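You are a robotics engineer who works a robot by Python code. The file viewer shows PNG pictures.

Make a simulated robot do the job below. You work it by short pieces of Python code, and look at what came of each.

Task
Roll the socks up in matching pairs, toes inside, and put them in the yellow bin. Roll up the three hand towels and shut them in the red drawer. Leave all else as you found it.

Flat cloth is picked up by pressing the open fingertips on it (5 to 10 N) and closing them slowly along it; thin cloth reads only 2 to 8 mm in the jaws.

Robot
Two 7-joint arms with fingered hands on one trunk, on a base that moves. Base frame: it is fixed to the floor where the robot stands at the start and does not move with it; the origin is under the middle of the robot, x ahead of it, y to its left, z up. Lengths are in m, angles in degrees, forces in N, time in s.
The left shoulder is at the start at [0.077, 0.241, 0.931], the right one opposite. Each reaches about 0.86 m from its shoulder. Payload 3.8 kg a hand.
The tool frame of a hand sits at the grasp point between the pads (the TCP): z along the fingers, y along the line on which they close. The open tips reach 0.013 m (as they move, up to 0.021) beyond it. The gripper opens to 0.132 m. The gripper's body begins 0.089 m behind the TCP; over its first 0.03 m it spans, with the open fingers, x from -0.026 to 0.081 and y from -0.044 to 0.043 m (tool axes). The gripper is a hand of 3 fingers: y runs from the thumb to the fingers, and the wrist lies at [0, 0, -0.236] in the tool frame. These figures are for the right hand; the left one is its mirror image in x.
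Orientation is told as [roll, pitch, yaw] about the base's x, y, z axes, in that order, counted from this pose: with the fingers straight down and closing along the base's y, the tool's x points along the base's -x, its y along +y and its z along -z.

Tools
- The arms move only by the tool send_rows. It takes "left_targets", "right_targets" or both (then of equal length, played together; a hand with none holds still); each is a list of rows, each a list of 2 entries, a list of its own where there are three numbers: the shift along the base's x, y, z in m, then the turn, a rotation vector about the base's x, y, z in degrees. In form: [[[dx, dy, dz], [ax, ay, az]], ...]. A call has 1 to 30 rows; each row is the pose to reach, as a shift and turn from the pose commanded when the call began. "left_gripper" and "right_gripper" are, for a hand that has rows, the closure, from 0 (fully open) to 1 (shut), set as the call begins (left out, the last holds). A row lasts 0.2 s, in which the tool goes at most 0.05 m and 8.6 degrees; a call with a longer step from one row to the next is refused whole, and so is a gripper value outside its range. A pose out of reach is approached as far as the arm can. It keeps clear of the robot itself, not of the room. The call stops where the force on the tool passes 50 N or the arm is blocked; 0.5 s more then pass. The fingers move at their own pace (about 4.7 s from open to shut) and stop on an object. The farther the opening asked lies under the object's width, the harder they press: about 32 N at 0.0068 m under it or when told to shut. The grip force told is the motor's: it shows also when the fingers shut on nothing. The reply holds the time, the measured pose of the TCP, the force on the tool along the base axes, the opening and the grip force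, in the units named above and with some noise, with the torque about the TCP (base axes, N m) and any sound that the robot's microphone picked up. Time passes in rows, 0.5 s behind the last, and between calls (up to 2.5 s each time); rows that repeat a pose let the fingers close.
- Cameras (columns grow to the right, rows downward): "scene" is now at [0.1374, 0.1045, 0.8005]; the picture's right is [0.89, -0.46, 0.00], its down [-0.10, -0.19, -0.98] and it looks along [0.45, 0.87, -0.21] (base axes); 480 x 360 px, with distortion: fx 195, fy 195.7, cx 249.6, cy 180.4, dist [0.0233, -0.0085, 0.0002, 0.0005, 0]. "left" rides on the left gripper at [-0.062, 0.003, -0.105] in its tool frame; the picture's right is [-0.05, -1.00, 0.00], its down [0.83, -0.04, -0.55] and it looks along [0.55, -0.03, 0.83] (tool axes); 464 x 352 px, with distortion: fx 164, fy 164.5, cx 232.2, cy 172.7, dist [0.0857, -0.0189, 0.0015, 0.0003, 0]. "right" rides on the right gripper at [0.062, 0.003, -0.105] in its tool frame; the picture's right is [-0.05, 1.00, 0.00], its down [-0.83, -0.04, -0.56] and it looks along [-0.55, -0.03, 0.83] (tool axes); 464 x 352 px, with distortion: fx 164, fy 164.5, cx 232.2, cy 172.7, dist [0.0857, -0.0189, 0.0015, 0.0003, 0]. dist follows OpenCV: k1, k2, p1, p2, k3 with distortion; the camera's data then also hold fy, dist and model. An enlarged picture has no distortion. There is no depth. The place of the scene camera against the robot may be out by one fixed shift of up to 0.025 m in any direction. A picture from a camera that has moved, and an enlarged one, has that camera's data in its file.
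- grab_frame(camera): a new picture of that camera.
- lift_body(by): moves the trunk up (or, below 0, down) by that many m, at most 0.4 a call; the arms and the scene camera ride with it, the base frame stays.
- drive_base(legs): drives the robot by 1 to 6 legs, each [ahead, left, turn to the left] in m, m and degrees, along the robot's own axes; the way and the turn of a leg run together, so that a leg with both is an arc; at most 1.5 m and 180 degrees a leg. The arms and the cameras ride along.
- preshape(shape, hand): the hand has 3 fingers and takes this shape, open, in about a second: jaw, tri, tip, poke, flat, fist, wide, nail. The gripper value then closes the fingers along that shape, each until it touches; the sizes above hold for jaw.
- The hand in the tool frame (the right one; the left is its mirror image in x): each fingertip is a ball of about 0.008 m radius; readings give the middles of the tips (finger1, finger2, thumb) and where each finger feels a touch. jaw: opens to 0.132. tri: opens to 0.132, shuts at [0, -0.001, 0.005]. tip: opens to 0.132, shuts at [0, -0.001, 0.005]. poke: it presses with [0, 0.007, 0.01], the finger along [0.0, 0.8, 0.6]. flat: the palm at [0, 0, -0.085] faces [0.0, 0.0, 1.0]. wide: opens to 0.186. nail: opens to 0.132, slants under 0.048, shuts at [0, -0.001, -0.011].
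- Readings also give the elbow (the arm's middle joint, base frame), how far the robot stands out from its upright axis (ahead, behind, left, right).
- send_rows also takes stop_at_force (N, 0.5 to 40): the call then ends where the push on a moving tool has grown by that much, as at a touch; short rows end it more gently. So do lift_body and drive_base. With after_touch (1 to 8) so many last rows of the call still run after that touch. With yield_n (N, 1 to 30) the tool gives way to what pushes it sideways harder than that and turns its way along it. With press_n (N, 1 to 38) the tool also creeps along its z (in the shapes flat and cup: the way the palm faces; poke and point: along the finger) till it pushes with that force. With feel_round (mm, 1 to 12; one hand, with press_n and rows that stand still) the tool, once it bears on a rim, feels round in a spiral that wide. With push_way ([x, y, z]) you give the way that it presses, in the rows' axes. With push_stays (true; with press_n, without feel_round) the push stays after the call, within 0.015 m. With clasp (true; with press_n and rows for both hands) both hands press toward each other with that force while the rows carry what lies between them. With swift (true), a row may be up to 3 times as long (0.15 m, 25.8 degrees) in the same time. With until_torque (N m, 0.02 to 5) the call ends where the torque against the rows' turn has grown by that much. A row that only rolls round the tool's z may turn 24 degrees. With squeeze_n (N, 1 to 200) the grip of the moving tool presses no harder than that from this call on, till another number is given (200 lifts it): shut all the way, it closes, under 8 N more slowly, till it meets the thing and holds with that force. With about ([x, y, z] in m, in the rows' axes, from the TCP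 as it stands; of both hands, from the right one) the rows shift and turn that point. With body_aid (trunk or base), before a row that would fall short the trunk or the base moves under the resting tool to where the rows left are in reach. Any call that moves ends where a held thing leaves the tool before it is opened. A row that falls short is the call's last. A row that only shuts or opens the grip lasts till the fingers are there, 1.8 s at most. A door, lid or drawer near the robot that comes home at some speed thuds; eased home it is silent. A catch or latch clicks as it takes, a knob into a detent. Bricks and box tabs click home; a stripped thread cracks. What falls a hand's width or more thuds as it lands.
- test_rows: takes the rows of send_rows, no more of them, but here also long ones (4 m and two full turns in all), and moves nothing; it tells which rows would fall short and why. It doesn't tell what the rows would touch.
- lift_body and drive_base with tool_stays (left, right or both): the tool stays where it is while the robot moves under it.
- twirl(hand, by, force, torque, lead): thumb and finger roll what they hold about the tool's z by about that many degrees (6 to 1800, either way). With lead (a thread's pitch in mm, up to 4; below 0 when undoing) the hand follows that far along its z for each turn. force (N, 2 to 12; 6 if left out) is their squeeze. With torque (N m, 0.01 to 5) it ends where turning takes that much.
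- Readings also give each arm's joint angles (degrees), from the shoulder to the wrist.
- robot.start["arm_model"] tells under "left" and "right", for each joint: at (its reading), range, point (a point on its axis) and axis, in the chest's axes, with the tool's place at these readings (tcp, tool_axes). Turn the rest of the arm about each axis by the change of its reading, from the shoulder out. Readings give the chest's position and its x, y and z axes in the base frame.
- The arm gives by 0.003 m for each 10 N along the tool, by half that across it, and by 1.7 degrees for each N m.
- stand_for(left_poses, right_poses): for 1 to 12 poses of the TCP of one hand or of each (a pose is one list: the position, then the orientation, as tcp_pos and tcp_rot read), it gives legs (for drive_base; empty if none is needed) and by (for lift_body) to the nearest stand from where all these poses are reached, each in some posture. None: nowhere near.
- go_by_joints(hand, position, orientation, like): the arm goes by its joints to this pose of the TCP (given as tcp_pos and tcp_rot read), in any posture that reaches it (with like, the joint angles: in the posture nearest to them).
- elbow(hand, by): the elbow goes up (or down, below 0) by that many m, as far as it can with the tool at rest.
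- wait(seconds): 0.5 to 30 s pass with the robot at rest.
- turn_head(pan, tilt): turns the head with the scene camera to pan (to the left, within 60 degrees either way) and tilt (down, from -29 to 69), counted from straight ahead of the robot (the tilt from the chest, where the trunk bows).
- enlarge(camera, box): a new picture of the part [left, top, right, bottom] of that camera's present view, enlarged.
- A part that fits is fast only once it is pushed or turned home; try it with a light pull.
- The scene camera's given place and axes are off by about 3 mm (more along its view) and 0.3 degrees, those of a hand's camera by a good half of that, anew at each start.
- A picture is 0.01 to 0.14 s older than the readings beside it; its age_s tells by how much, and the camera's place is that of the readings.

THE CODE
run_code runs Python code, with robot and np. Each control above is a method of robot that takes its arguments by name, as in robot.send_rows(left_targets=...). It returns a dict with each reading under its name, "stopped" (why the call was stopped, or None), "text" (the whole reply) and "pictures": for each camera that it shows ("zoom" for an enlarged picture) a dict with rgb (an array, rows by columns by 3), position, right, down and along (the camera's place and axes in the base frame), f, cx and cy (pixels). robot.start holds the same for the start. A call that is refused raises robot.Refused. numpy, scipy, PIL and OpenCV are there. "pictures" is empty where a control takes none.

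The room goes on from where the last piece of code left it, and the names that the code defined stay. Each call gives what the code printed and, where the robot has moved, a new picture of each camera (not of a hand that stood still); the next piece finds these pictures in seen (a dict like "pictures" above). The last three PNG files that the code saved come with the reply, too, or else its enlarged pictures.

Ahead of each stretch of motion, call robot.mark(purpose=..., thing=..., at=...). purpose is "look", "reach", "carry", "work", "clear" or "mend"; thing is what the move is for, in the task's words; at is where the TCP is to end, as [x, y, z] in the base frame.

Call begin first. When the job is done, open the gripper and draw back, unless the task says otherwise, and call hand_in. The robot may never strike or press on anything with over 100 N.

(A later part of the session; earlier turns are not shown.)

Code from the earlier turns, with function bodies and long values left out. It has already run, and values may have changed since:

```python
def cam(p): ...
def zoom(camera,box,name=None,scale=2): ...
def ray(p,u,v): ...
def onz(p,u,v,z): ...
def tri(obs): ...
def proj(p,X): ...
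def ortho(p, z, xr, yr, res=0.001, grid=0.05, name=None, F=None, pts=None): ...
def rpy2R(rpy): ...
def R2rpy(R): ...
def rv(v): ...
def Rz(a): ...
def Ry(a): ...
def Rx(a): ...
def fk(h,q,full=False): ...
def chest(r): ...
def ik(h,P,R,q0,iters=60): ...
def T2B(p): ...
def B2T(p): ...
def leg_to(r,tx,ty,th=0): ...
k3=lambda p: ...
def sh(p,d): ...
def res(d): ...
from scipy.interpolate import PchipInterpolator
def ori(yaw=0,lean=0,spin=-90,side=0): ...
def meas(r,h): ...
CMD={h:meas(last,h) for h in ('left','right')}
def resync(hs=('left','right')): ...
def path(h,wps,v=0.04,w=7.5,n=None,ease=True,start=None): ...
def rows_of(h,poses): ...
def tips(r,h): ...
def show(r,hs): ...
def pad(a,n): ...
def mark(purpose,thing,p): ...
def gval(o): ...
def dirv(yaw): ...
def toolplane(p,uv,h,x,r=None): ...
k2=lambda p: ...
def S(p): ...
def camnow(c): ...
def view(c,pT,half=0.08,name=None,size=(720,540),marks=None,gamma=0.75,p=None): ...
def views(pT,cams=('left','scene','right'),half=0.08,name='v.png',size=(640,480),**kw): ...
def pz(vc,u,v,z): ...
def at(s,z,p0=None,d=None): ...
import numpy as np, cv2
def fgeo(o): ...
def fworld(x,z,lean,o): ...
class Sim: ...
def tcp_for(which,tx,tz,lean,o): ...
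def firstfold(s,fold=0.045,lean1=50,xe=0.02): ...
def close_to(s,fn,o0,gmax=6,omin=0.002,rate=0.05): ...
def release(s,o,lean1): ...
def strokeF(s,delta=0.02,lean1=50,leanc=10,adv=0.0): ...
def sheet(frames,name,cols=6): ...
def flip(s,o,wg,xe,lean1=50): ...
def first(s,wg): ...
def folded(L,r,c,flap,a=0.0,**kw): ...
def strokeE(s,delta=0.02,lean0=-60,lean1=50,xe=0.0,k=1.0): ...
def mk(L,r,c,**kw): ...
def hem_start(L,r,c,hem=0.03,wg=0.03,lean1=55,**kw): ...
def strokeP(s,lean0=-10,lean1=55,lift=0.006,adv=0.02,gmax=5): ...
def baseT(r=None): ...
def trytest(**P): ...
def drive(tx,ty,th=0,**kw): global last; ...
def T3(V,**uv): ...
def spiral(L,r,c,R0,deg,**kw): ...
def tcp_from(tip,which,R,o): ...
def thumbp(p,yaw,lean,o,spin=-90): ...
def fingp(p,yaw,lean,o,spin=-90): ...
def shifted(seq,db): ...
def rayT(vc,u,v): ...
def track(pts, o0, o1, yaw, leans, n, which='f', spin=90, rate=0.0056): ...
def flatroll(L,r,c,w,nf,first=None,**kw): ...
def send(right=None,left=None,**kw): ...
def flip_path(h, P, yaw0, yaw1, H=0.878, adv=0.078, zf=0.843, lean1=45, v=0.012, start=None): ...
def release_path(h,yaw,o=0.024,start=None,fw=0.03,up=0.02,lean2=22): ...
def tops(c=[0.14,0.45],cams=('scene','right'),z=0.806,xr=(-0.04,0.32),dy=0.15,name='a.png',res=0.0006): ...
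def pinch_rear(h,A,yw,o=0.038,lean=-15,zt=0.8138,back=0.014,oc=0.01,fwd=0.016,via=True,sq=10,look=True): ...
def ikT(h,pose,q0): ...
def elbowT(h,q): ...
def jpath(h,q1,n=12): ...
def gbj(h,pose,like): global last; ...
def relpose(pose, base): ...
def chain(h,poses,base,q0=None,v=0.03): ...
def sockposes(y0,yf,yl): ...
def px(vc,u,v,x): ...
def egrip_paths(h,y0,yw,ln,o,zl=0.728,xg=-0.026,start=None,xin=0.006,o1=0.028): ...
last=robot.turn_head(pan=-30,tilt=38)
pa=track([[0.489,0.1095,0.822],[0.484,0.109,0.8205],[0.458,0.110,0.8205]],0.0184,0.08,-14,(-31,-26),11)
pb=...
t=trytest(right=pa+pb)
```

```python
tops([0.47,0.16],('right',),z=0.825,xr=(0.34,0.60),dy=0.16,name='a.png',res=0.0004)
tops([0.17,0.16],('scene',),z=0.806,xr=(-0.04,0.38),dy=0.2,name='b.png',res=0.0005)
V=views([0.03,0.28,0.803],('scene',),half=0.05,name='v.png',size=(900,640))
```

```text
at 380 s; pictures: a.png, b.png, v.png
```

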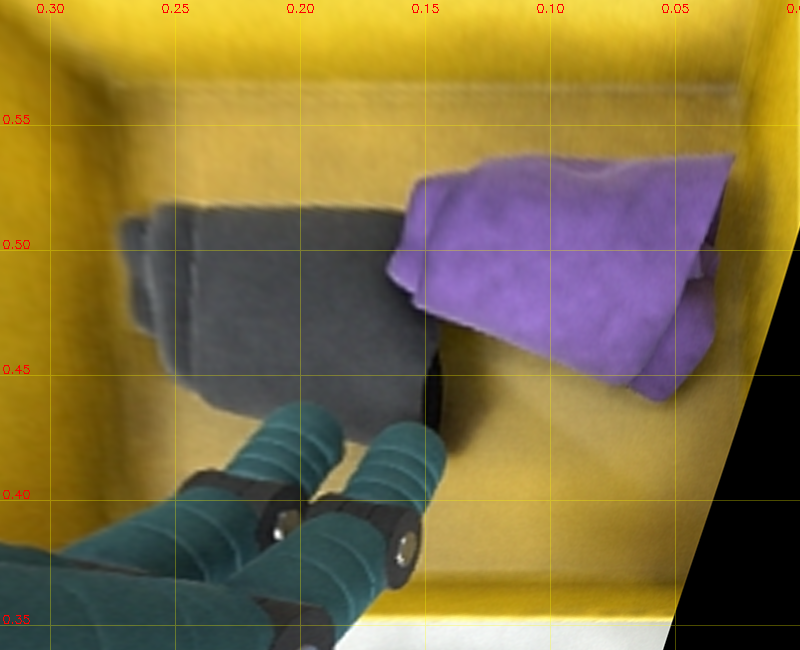

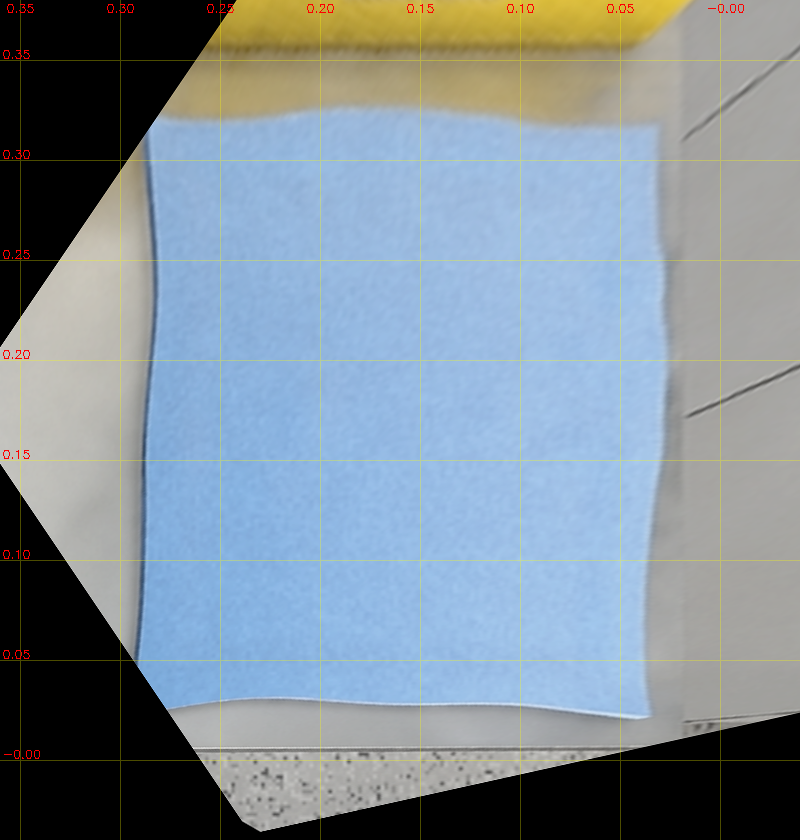

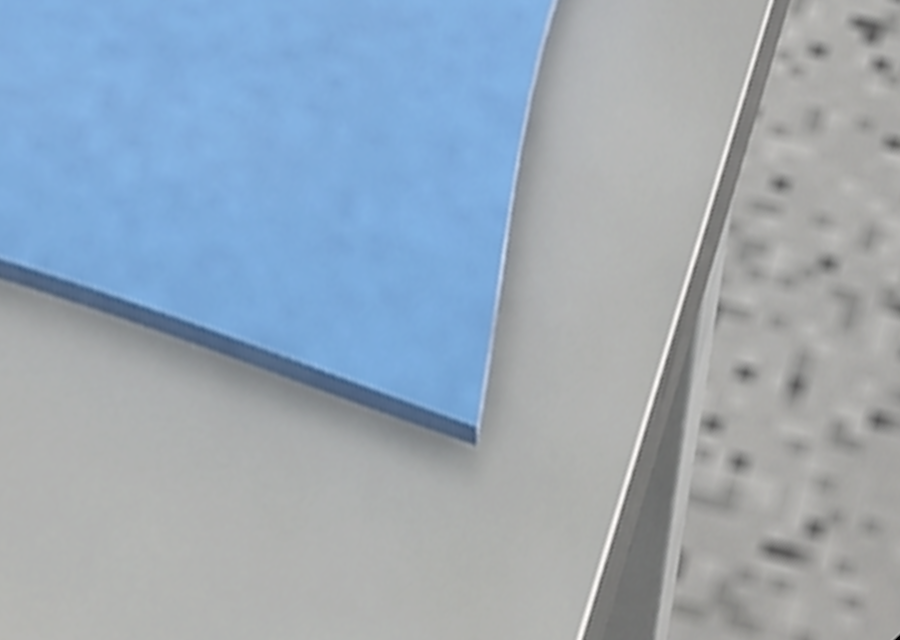

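```python
def two(pose_fn,yc,hw=0.078):
    # pose_fn(y,s): s=-1 right, +1 left
    return dict(right=pose_fn(yc-hw,-1),left=pose_fn(yc+hw,1))
def oriS(s,lean,yaw=0,side=0): return ori(-s*yaw,lean,90,-s*side)   # yaw>0: fingers point inward; side>0: wrist outward
print(oriS(-1,0,0,10)[:,2],oriS(1,0,0,10)[:,2])
def fS(p,s,lean,o,yaw=0,side=0,which='f'): return tcp_from(p,which,oriS(s,lean,yaw,side),o)
qR=np.array([104.5,55.8,-123.7,107.0,81.4,-39.9,-113.0])
def tposes(y,s,yaw,side,ln):
    return [fS([0.08,y,0.817],s,-15,0.09,yaw,side),fS([-0.055,y,0.79],s,ln+12,0.1,yaw,side),fS([-0.035,y,0.735],s,ln,0.1,yaw,side),fS([0.008,y,0.735],s,ln,0.1,yaw,side),fS([-0.026,y,0.797],s,ln,0.0,yaw,side),
      (np.array([0.0,y,0.88]),oriS(s,0,yaw,side)),(np.array([0.08,y,0.84]),oriS(s,45,yaw,side)),(np.array([0.035,y,0.822]),oriS(s,-20,yaw,side)),(np.array([0.10,y,0.845]),oriS(s,36,yaw,side))]
for bx in (-0.33,-0.36,-0.39,-0.42):
  for yaw,side,ln in ((0,6,-56),(0,6,-48),(-10,6,-52)):
    o=chain('right',tposes(0.16-0.078,-1,yaw,side,ln),(bx,0.16,0),qR)
    print(bx,yaw,side,ln,' '.join('%.0f/j%d:%d'%x[:3] for x in o))
```

```text
[ 0.          0.17364818 -0.98480775] [ 0.         -0.17364818 -0.98480775]
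-0.33 0 6 -56 0/j3:31 0/j4:3 0/j6:8 0/j3:17 0/j6:3 0/j4:20 0/j6:20 0/j4:17 0/j5:20
-0.33 0 6 -48 0/j3:31 0/j4:4 0/j4:14 0/j4:18 0/j4:7 0/j4:19 0/j6:18 0/j4:17 0/j5:23
-0.33 -10 6 -52 0/j3:31 0/j4:5 0/j6:10 0/j3:18 0/j6:4 0/j4:19 0/j6:24 0/j4:18 0/j5:24
-0.36 0 6 -56 0/j3:31 0/j4:6 0/j6:14 0/j3:18 0/j6:9 0/j4:25 0/j6:6 0/j3:21 0/j7:20
-0.36 0 6 -48 0/j3:31 0/j4:8 0/j4:16 0/j4:22 0/j4:10 0/j4:25 0/j6:6 0/j3:21 0/j7:20
-0.36 -10 6 -52 0/j3:31 0/j4:9 0/j6:15 0/j3:18 0/j6:10 0/j4:25 0/j6:16 0/j3:22 0/j5:22
-0.39 0 6 -56 0/j3:32 0/j4:10 0/j3:19 0/j3:20 0/j6:15 0/j3:31 22/j6:6 188/j4:3 10/j5:7
-0.39 0 6 -48 0/j3:32 0/j4:12 0/j4:20 0/j3:23 0/j4:13 0/j3:31 22/j6:6 188/j4:3 10/j5:7
-0.39 -10 6 -52 0/j3:31 0/j4:12 0/j3:19 0/j3:19 0/j6:16 0/j4:31 12/j6:8 186/j4:3 2/j5:3
-0.42 0 6 -56 0/j3:33 0/j4:14 0/j3:21 0/j3:21 0/j4:18 0/j3:31 45/j4:3 169/j4:3 32/j4:3
-0.42 0 6 -48 0/j3:33 0/j4:17 0/j3:24 0/j3:24 0/j4:17 0/j3:30 45/j4:3 169/j4:3 32/j4:3
-0.42 -10 6 -52 0/j3:32 0/j4:17 0/j3:19 0/j3:19 0/j4:20 0/j3:31 35/j4:3 167/j4:3 23/j4:9
at 380 s; pictures: none, as the robot has not moved
```

```python
vs=view('scene',[0.0,-0.25,0.45],0.55,name='a.png',size=(1100,800))
print(last['stands out'])
```

```text
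[0.73, 0.28, 0.53, 0.48]
at 380 s; pictures: a.png
```

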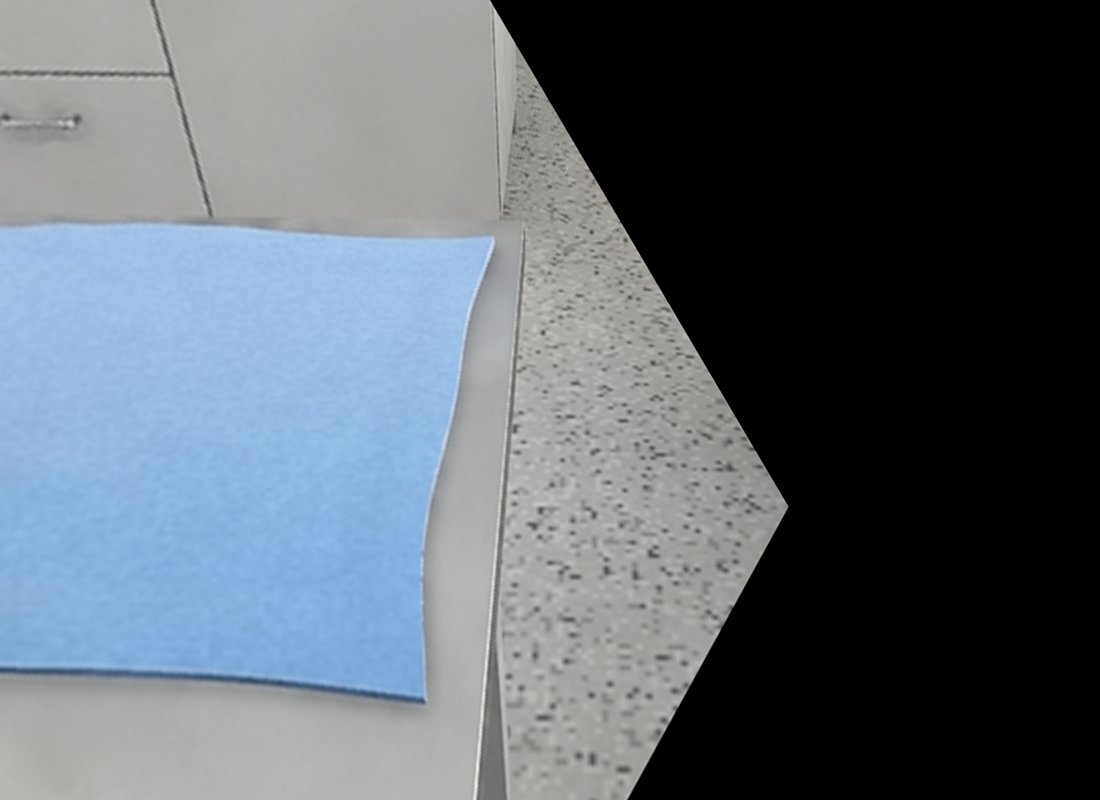

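```python
mark('reach','blue towel',[0.09,0.16,0.83])
drive(-0.385,0.16,0)
last=robot.turn_head(pan=0,tilt=48)
print(CMD['right'][0].round(3),CMD['left'][0].round(3))
tops([0.17,0.16],('scene','left'),z=0.8005,xr=(-0.04,0.38),dy=0.2,name='b.png',res=0.0005)
V=views([0.0,0.1,0.74],('scene',),half=0.15,name='v.png',size=(900,640))
```

```text
base [-0.387  0.164  0.   ] -0.2 None
[ 0.286 -0.204  0.95 ] [0.086 0.326 0.899]
at 385 s; pictures: scene, right, left, b.png, v.png
```

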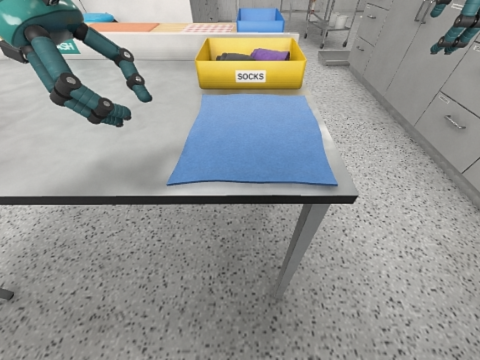

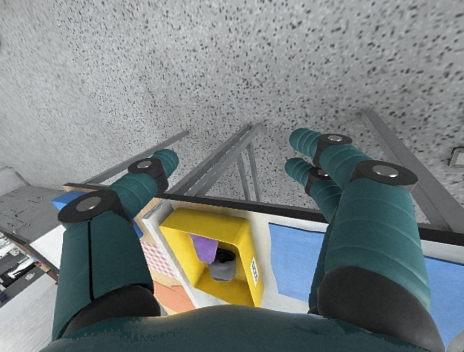

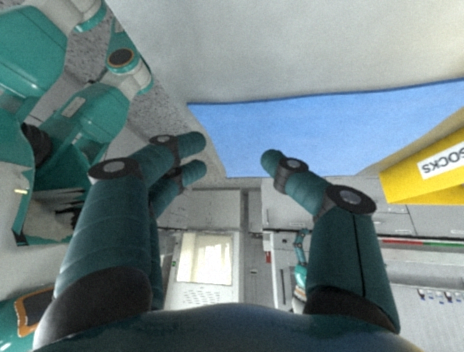

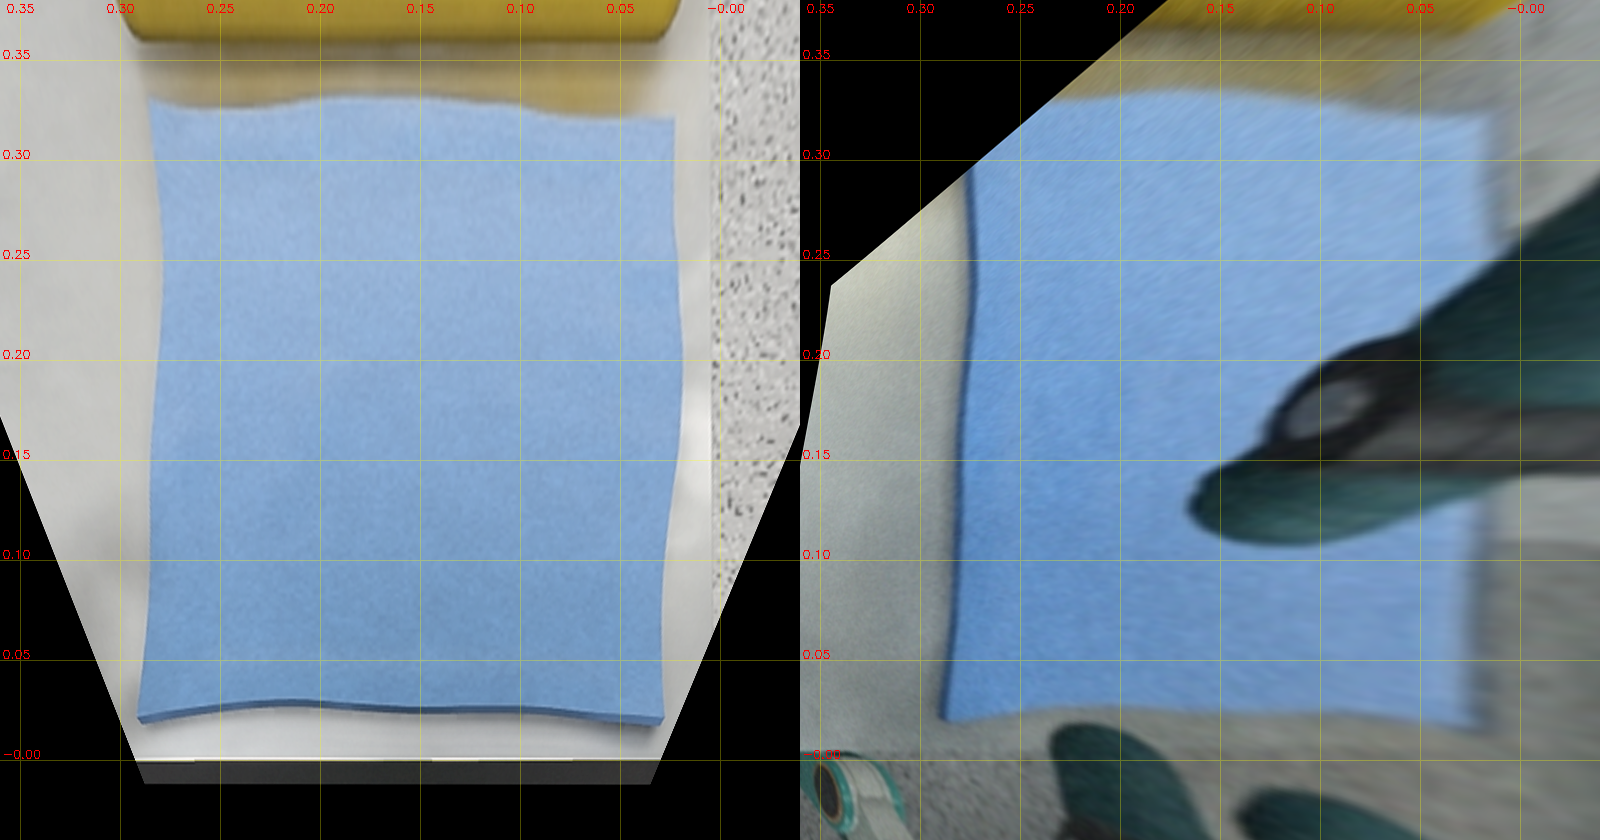

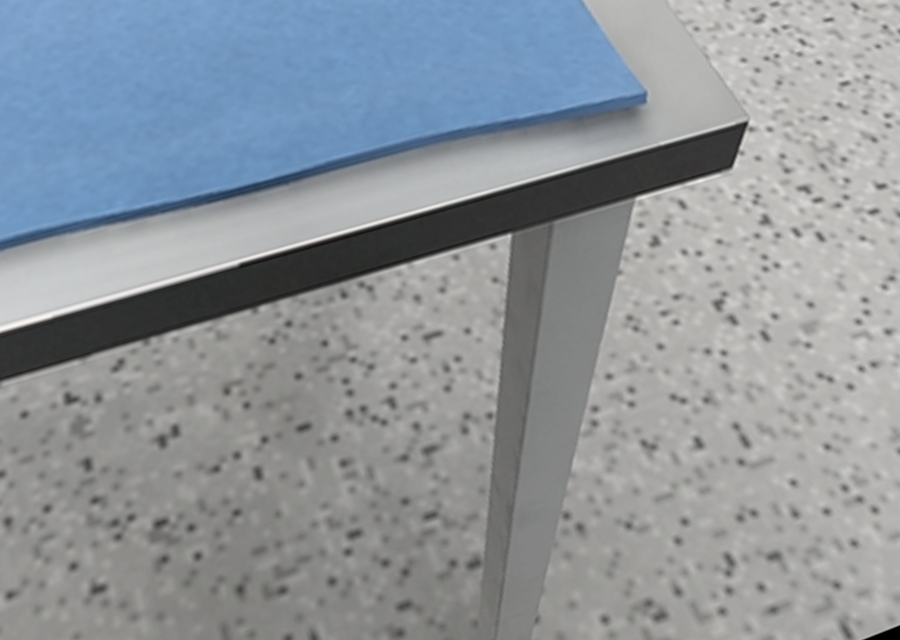

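```python
vs=view('scene',[0.05,0.05,0.0],0.15,name='a.png',size=(600,500))
def path2(wfn,yc,hw=0.078,v=0.02,w=7.5,start=None,n=None,ease=True):
    # wfn(y,s) -> waypoints for one hand; both hands get the same number of rows
    W={'right':wfn(yc-hw,-1),'left':wfn(yc+hw,1)}
    P={h:path(h,W[h],v=v,w=w,n=n,ease=ease,start=start and start[h]) for h in W}
    N=max(len(p) for p in P.values())
    return {h:path(h,W[h],v=v,w=w,n=N,ease=ease,start=start and start[h]) for h in W}
def ends(P): return {h:P[h][-1] for h in P}
def cat(*Ps): return {h:sum((P[h] for P in Ps),[]) for h in Ps[0]}
def sub(P,step): return {h:P[h][step-1::step]+([P[h][-1]] if len(P[h])%step else []) for h in P}
def test2(P):
    st=int(np.ceil(len(P['right'])/29));return trytest(**sub(P,st))
yc=0.156;SD=6
P0=path2(lambda y,s:[fS([0.10,y+s*0.02,0.875],s,-15,0.09,0,SD+3),fS([0.085,y,0.8225],s,-15,0.09,0,SD)],yc,v=0.035)
P1=path2(lambda y,s:[fS([0.023,y,0.817],s,-15,0.09,0,SD)],yc,start=ends(P0))
for ln,yaw in ((-50,0),(-45,0),(-50,10)):
    P2=path2(lambda y,s:[fS([0.0,y,0.838],s,-20,0.09,yaw,SD),fS([-0.05,y,0.81],s,ln+14,0.09,yaw,SD),fS([-0.045,y,0.76],s,ln+3,0.09,yaw,SD),fS([-0.025,y,0.745],s,ln,0.09,yaw,SD),fS([0.002,y,0.748],s,ln,0.09,yaw,SD),fS([-0.022,y,0.797],s,ln,0.0,yaw,SD)],yc,start=ends(P1))
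    P3=path2(lambda y,s:[(np.array([0.0,y,0.88]),oriS(s,0,0,SD)),(np.array([0.065,y,0.84]),oriS(s,45,-5,SD)),(np.array([0.03,y,0.822]),oriS(s,-20,0,SD)),(np.array([0.095,y,0.845]),oriS(s,33,-5,SD))],yc,start=ends(P2),v=0.03)
    print(ln,yaw,len(P0['right']),test2(cat(P0,P1,P2)),'|',test2(cat(P0,P1,P2,P3)))
```

```text
-50 0 12 OK | OK
-45 0 12 OK | OK
-50 10 12 OK | OK
at 385 s; pictures: scene, a.png
```

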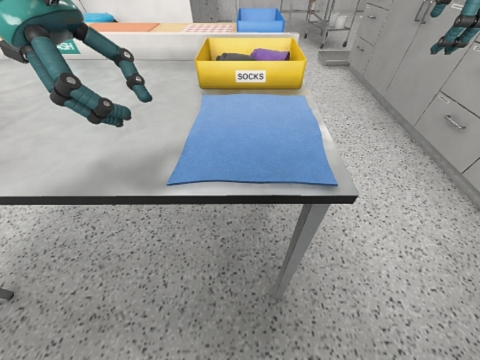

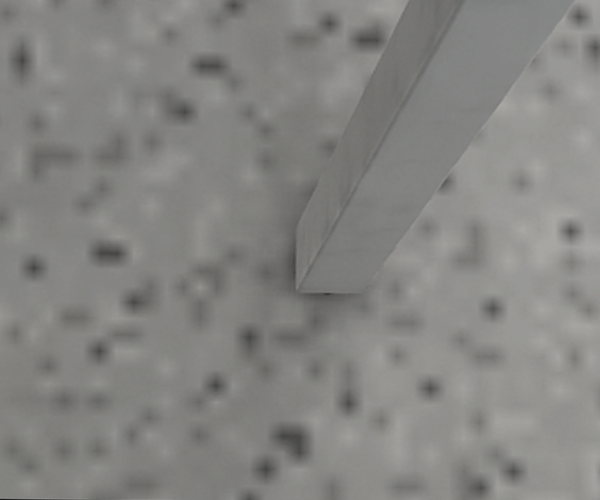

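```python
P0=path2(lambda y,s:[fS([0.10,y+s*0.02,0.87],s,-15,0.09,0,SD+3),fS([0.085,y,0.8195],s,-15,0.09,0,SD)],yc,v=0.035)
mark('reach','blue towel',P0['right'][-1][0])
r=send(**P0,rg=gval(0.09),lg=gval(0.09))
print(tips(r,'right').round(4),tips(r,'left').round(4))
V=views([0.09,0.156,0.81],half=0.13,name='a.png')
```

```text
right T [0.1347 0.0785 0.8394] z-axis [ 0.26  0.11 -0.96] F [-0.1  0.3  0. ] open 0.0874 grip 0.0 q [103.5, 40.8, -114.3, 93.7, 84.5, -41.5, -102.3] tipz [0.8199 0.821  0.8503]
left T [0.1355 0.2348 0.8386] z-axis [ 0.26 -0.11 -0.96] F [ 0.9 -0.1 -0.2] open 0.0892 grip 0.1 q [94.2, 41.5, -100.2, 92.4, 77.8, -52.2, -103.8] tipz [0.8193 0.8202 0.8478]
    time: 387.5 | left joints allow a turn about the tool's z of: [70.0, -340.0] | right joints allow a turn about the tool's z of: [280.0, -70.0]
[[0.0853 0.0676 0.8199]
 [0.085  0.0912 0.821 ]
 [0.1882 0.079  0.8503]] [[0.0868 0.2466 0.8193]
 [0.0852 0.2221 0.8202]
 [0.1886 0.2339 0.8478]]
at 388 s; pictures: scene, right, left, a.png
```

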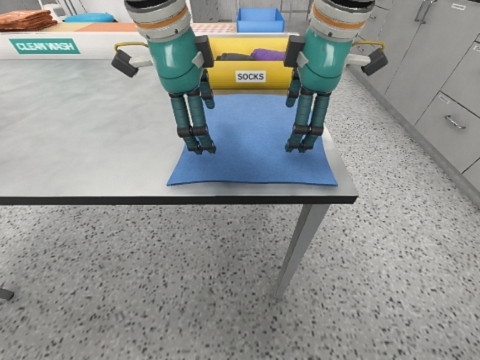

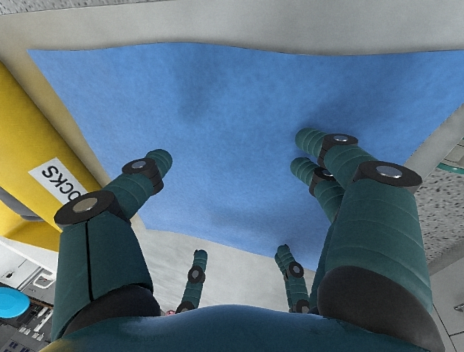

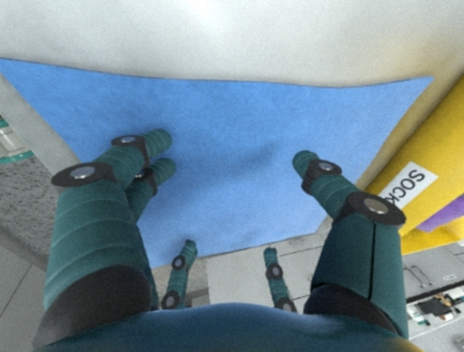

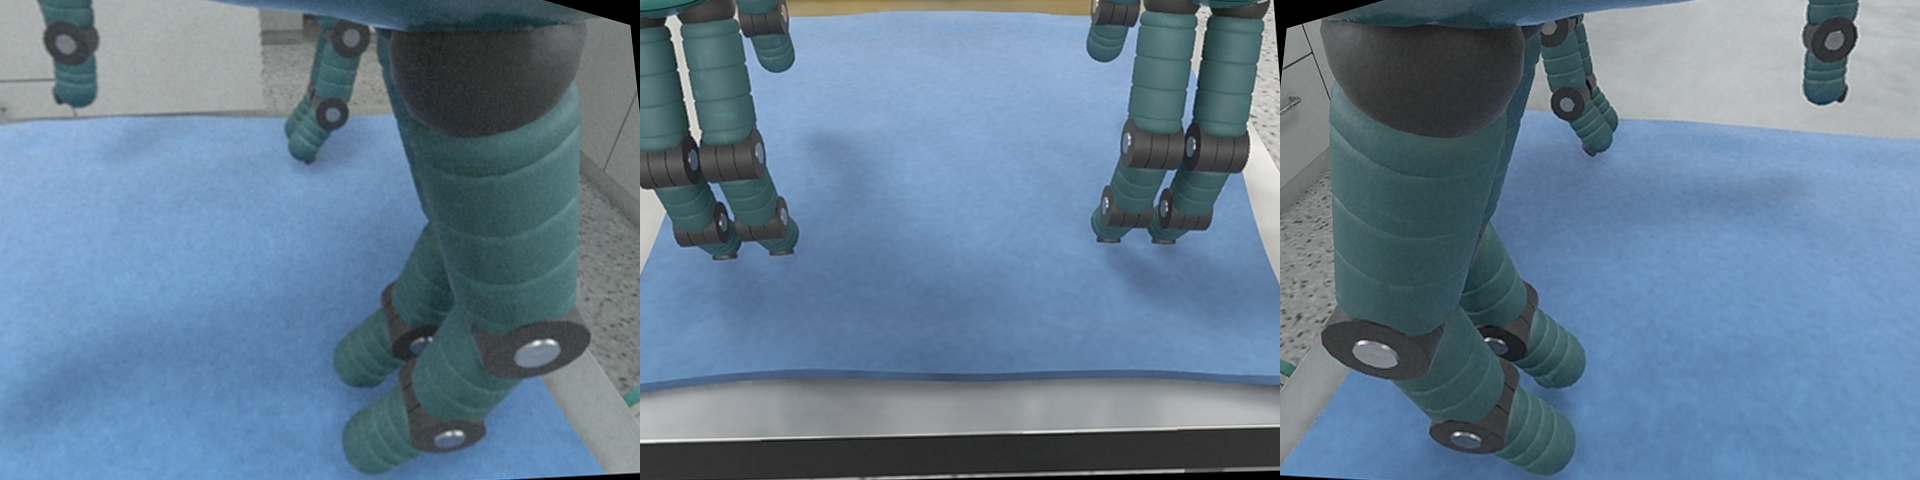

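```python
def still(n): return {h:[CMD[h]]*n for h in ('right','left')}
def shift2(dv,v=0.012,n=None):
    P={h:path(h,[(CMD[h][0]+np.array(dv),CMD[h][1])],v=v,n=n) for h in ('right','left')};N=max(len(p) for p in P.values())
    return {h:path(h,[(CMD[h][0]+np.array(dv),CMD[h][1])],v=v,n=N) for h in P}
mark('work','blue towel',CMD['right'][0]+[-0.06,0,0])
r=send(**cat(still(4),shift2([-0.060,0,0])),press_n=3)
print(tips(r,'right').round(4),tips(r,'left').round(4))
V=views([-0.01,0.156,0.80],half=0.14,name='a.png')
```

```text
right T [0.077  0.0795 0.8301] z-axis [ 0.25  0.11 -0.96] F [1.5 0.6 7.9] open 0.0865 grip 0.0 q [103.8, 42.9, -115.6, 105.9, 73.3, -42.6, -87.6] tipz [0.8113 0.8129 0.8403]
left T [0.0783 0.2326 0.8287] z-axis [ 0.25 -0.11 -0.96] F [ 2.6 -0.2  9.1] open 0.0867 grip 0.0 q [93.3, 43.6, -101.2, 104.6, 69.4, -54.1, -91.5] tipz [0.8107 0.8125 0.8376]
    time: 390.1 | left joints allow a turn about the tool's z of: [110.0, -330.0] | right joints allow a turn about the tool's z of: [340.0, -110.0]
[[0.0293 0.0682 0.8113]
 [0.0268 0.092  0.8129]
 [0.1306 0.0799 0.8403]] [[0.0316 0.2436 0.8107]
 [0.0286 0.2202 0.8125]
 [0.1314 0.2316 0.8376]]
at 390 s; pictures: scene, right, left, a.png
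```

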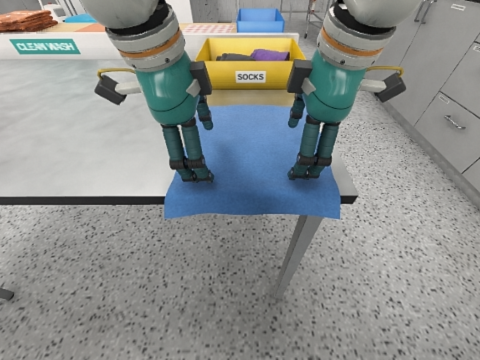

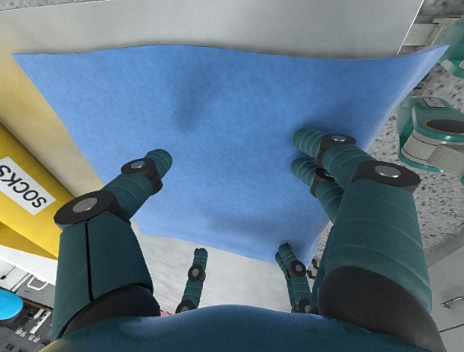

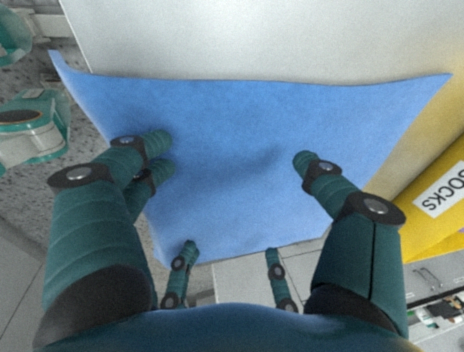

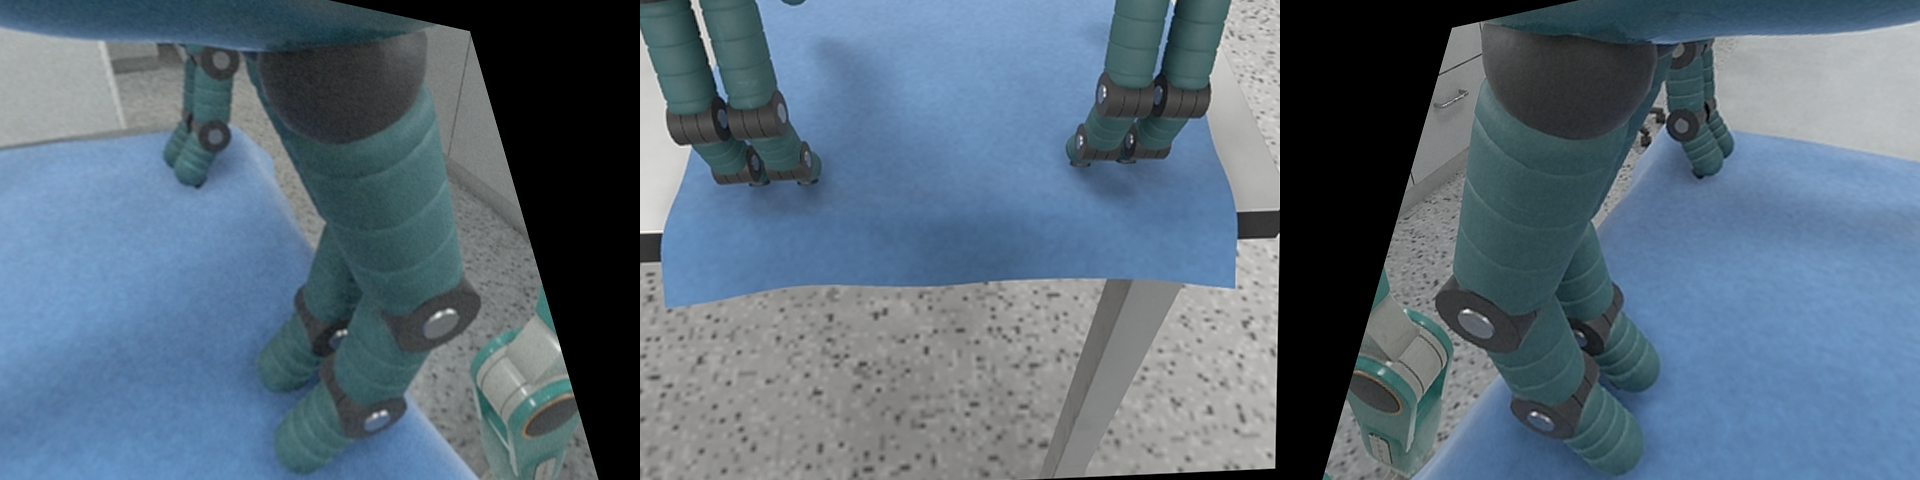

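```python
VL=views([-0.02,0.285,0.785],('scene','left'),half=0.05,name='a.png',size=(700,560))
VR=views([-0.02,0.03,0.785],('scene','right'),half=0.05,name='b.png',size=(700,560))
```

```text
at 390 s; pictures: a.png, b.png
```

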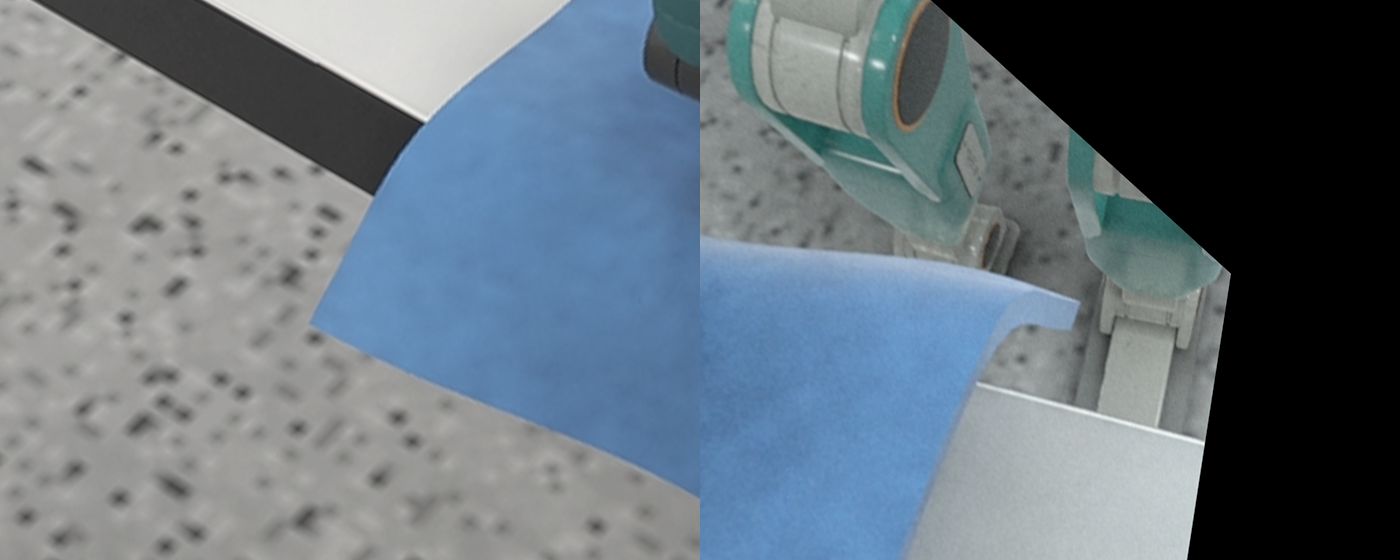

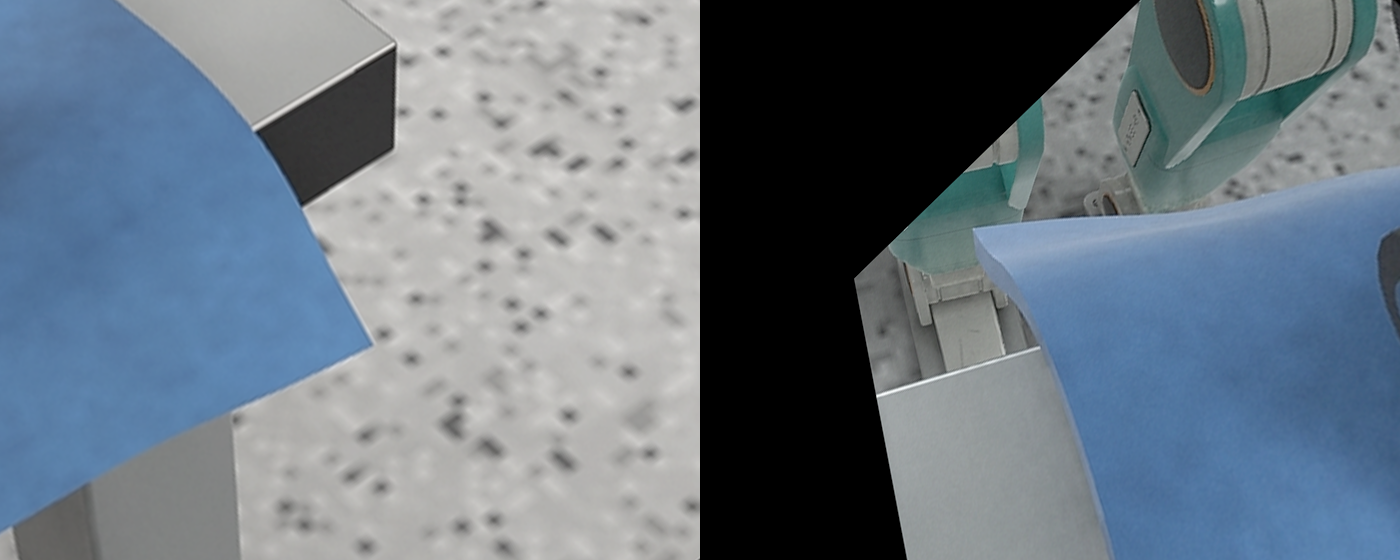

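```python
print(T3(VL,scene=(311,324),left=(1079,301)),T3(VR,scene=(373,345),right=(974,229)))
print('edge',pz(VL['left'],977-700,382,0.8005),pz(VL['left'],1204-700,442,0.8005),pz(VR['right'],1040-700,347,0.8005),pz(VR['right'],877-700,396,0.8005))
```

```text
(array([-0.0232,  0.2891,  0.7747]), [0.0005, 0.0005]) (array([-0.0307,  0.0275,  0.7808]), [0.0058, 0.0058])
edge [0.0037 0.2825 0.8005] [0.0037 0.3106 0.8005] [-0.0037  0.0233  0.8005] [-0.0037  0.0027  0.8005]
at 390 s; pictures: none, as the robot has not moved
```

```python
OFF={-1:np.array([-0.003,0,0.0]),1:np.array([0.003,0,-0.0015])}
def fO(p,s,lean,o,yaw=0,side=None,which='f'): return fS(np.array(p,float)+OFF[s],s,lean,o,yaw,SD if side is None else side,which)
def tO(p,s,lean,yaw=0,side=None): return (np.array(p,float)+OFF[s],oriS(s,lean,yaw,SD if side is None else side))
def track2(xz,o0,o1,leans,n,yc,hw=0.078,nm=None,yaw=0,which='f',rate=0.0056):
    xz=np.array(xz,float);sl=np.r_[0,np.cumsum(np.linalg.norm(np.diff(xz,axis=0),axis=1)+1e-6)];ip=PchipInterpolator(sl/sl[-1],xz);P={'right':[],'left':[]}
    for i in range(1,n+1):
        o=o0+np.sign(o1-o0)*min(abs(o1-o0),rate*i);f=min(1,i/(nm or n));x,z=ip(f)
        for h,s in (('right',-1),('left',1)): P[h].append(fO([x,yc+s*hw,z],s,leans[0]+(leans[1]-leans[0])*f,o,yaw,which=which))
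    return P
resync()
oE=0.072;lnE=-50
PA=path2(lambda y,s:[fO([0.024,y,0.827],s,-17,0.085),fO([-0.018,y,0.829],s,-28,oE),fO([-0.05,y,0.80],s,-42,oE),fO([-0.049,y,0.769],s,-48,oE),fO([-0.032,y,0.760],s,lnE,oE),fO([-0.014,y,0.763],s,lnE,oE)],yc,v=0.016)
PB=track2([[-0.014,0.763],[-0.0155,0.785],[-0.018,0.802]],oE,0.0,(lnE,lnE),14,yc,nm=9)
print(len(PA['right']),trytest(**cat(PA,PB)) if len(PA['right'])<=16 else test2(cat(PA,PB)))
mark('reach','blue towel',PB['right'][-1][0])
r=send(**PA,rg=gval(oE),lg=gval(oE))
print(tips(r,'right').round(4),tips(r,'left').round(4))
Va=views([-0.015,0.234,0.785],('left',),half=0.06,name='a.png',size=(800,600))
Vb=views([-0.015,0.078,0.785],('right',),half=0.06,name='b.png',size=(800,600))
```

```text
13 OK
right T [0.0083 0.0774 0.7974] z-axis [ 0.77  0.1  -0.63] F [-0.   0.2  0.3] open 0.0715 grip 0.0 q [86.4, 32.8, -123.5, 126.6, 4.4, -87.7, -40.4] tipz [0.7601 0.7606 0.8291]
left T [0.0137 0.2354 0.7954] z-axis [ 0.77 -0.11 -0.63] F [ 0.7 -0.1 -0.1] open 0.072 grip 0.1 q [79.8, 34.4, -115.1, 124.5, 3.7, -87.8, -48.9] tipz [0.7576 0.759  0.8291]
    time: 393.4 | left joints allow a turn about the tool's z of: [170.0, -290.0] | right joints allow a turn about the tool's z of: [320.0, -160.0]
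[[-0.0145  0.0661  0.7601]
 [-0.0165  0.09    0.7606]
 [ 0.0397  0.0779  0.8291]] [[-0.0089  0.2461  0.7576]
 [-0.0113  0.2229  0.759 ]
 [ 0.0456  0.2355  0.8291]]
at 393 s; pictures: scene, right, left, a.png, b.png
```

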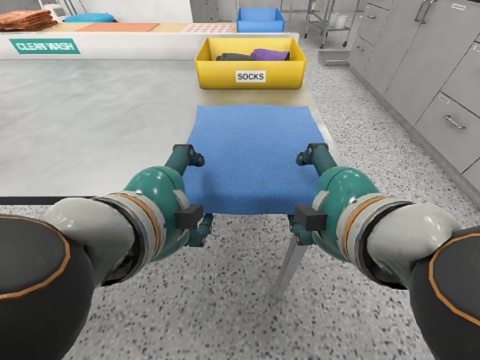

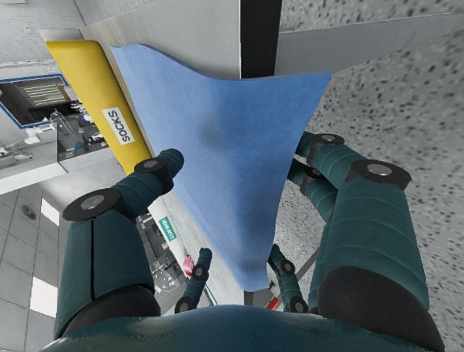

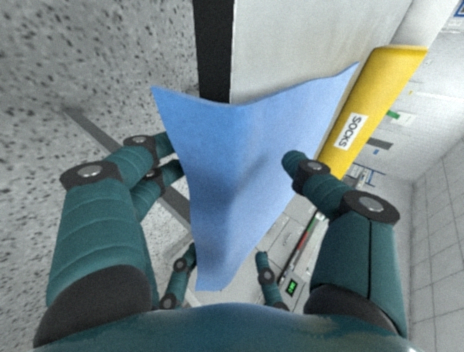

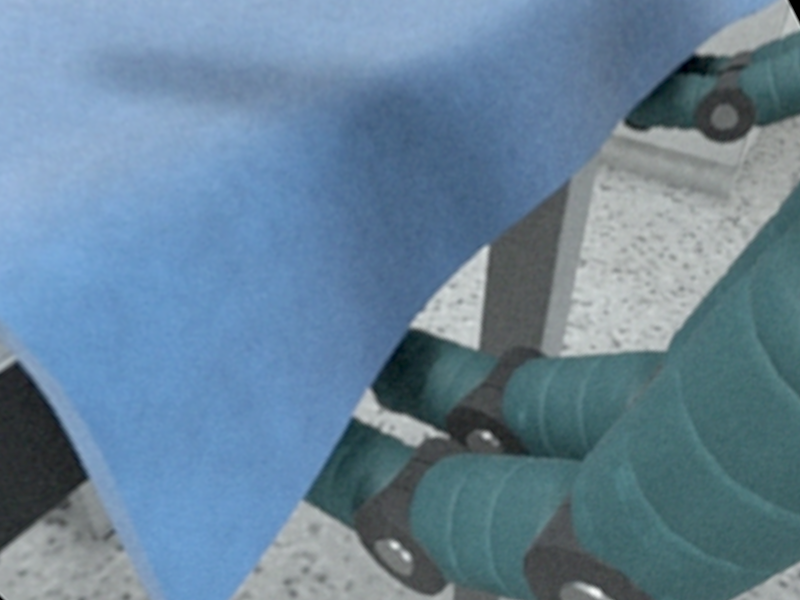

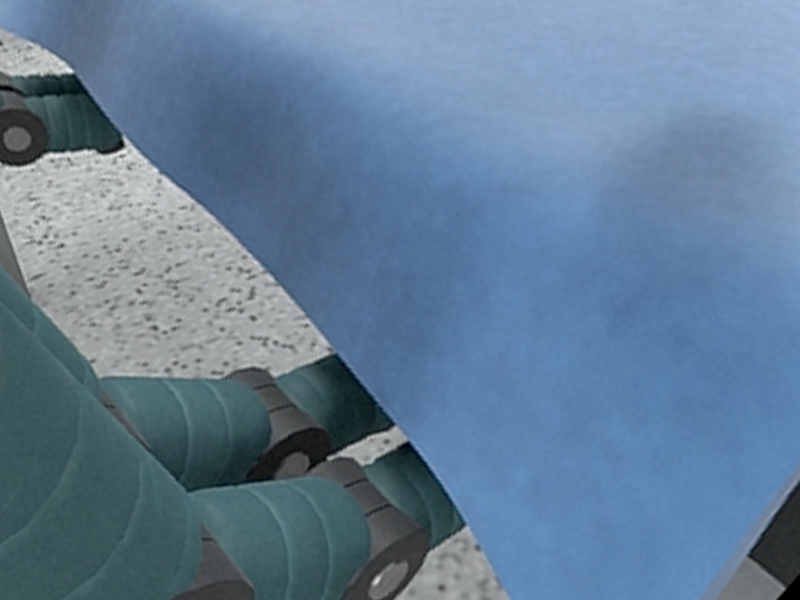

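```python
PB=track2([[-0.0125,0.761],[-0.015,0.785],[-0.018,0.802]],oE,0.0,(lnE,lnE),14,yc,nm=9)
r=send(**PB,rg=1.0,lg=1.0,squeeze_n=12)
print(tips(r,'right').round(4),tips(r,'left').round(4))
V=views([-0.015,0.156,0.81],half=0.13,name='a.png')
```

```text
right T [-0.0199  0.0771  0.8109] z-axis [ 0.76  0.11 -0.64] F [-0.3  0.4  0.5] open 0.0 grip 8.1 q [86.7, 31.9, -123.7, 132.2, 5.2, -93.4, -39.4] tipz [0.8011 0.8028 0.8151]
left T [-0.0142  0.2342  0.8095] z-axis [ 0.76 -0.1  -0.64] F [ 0.8 -0.7  0. ] open 0.0 grip 0.2 q [79.5, 33.3, -114.8, 129.9, 4.1, -94.4, -48.8] tipz [0.799  0.8002 0.8123]
    time: 396.7 | left joints allow a turn about the tool's z of: [170.0, -290.0] | right joints allow a turn about the tool's z of: [330.0, -170.0]
[[-0.0169  0.0653  0.8011]
 [-0.0186  0.0904  0.8028]
 [-0.0084  0.0784  0.8151]] [[-0.0124  0.2453  0.799 ]
 [-0.0157  0.2217  0.8002]
 [-0.0041  0.2337  0.8123]]
at 397 s; pictures: scene, right, left, a.png
```

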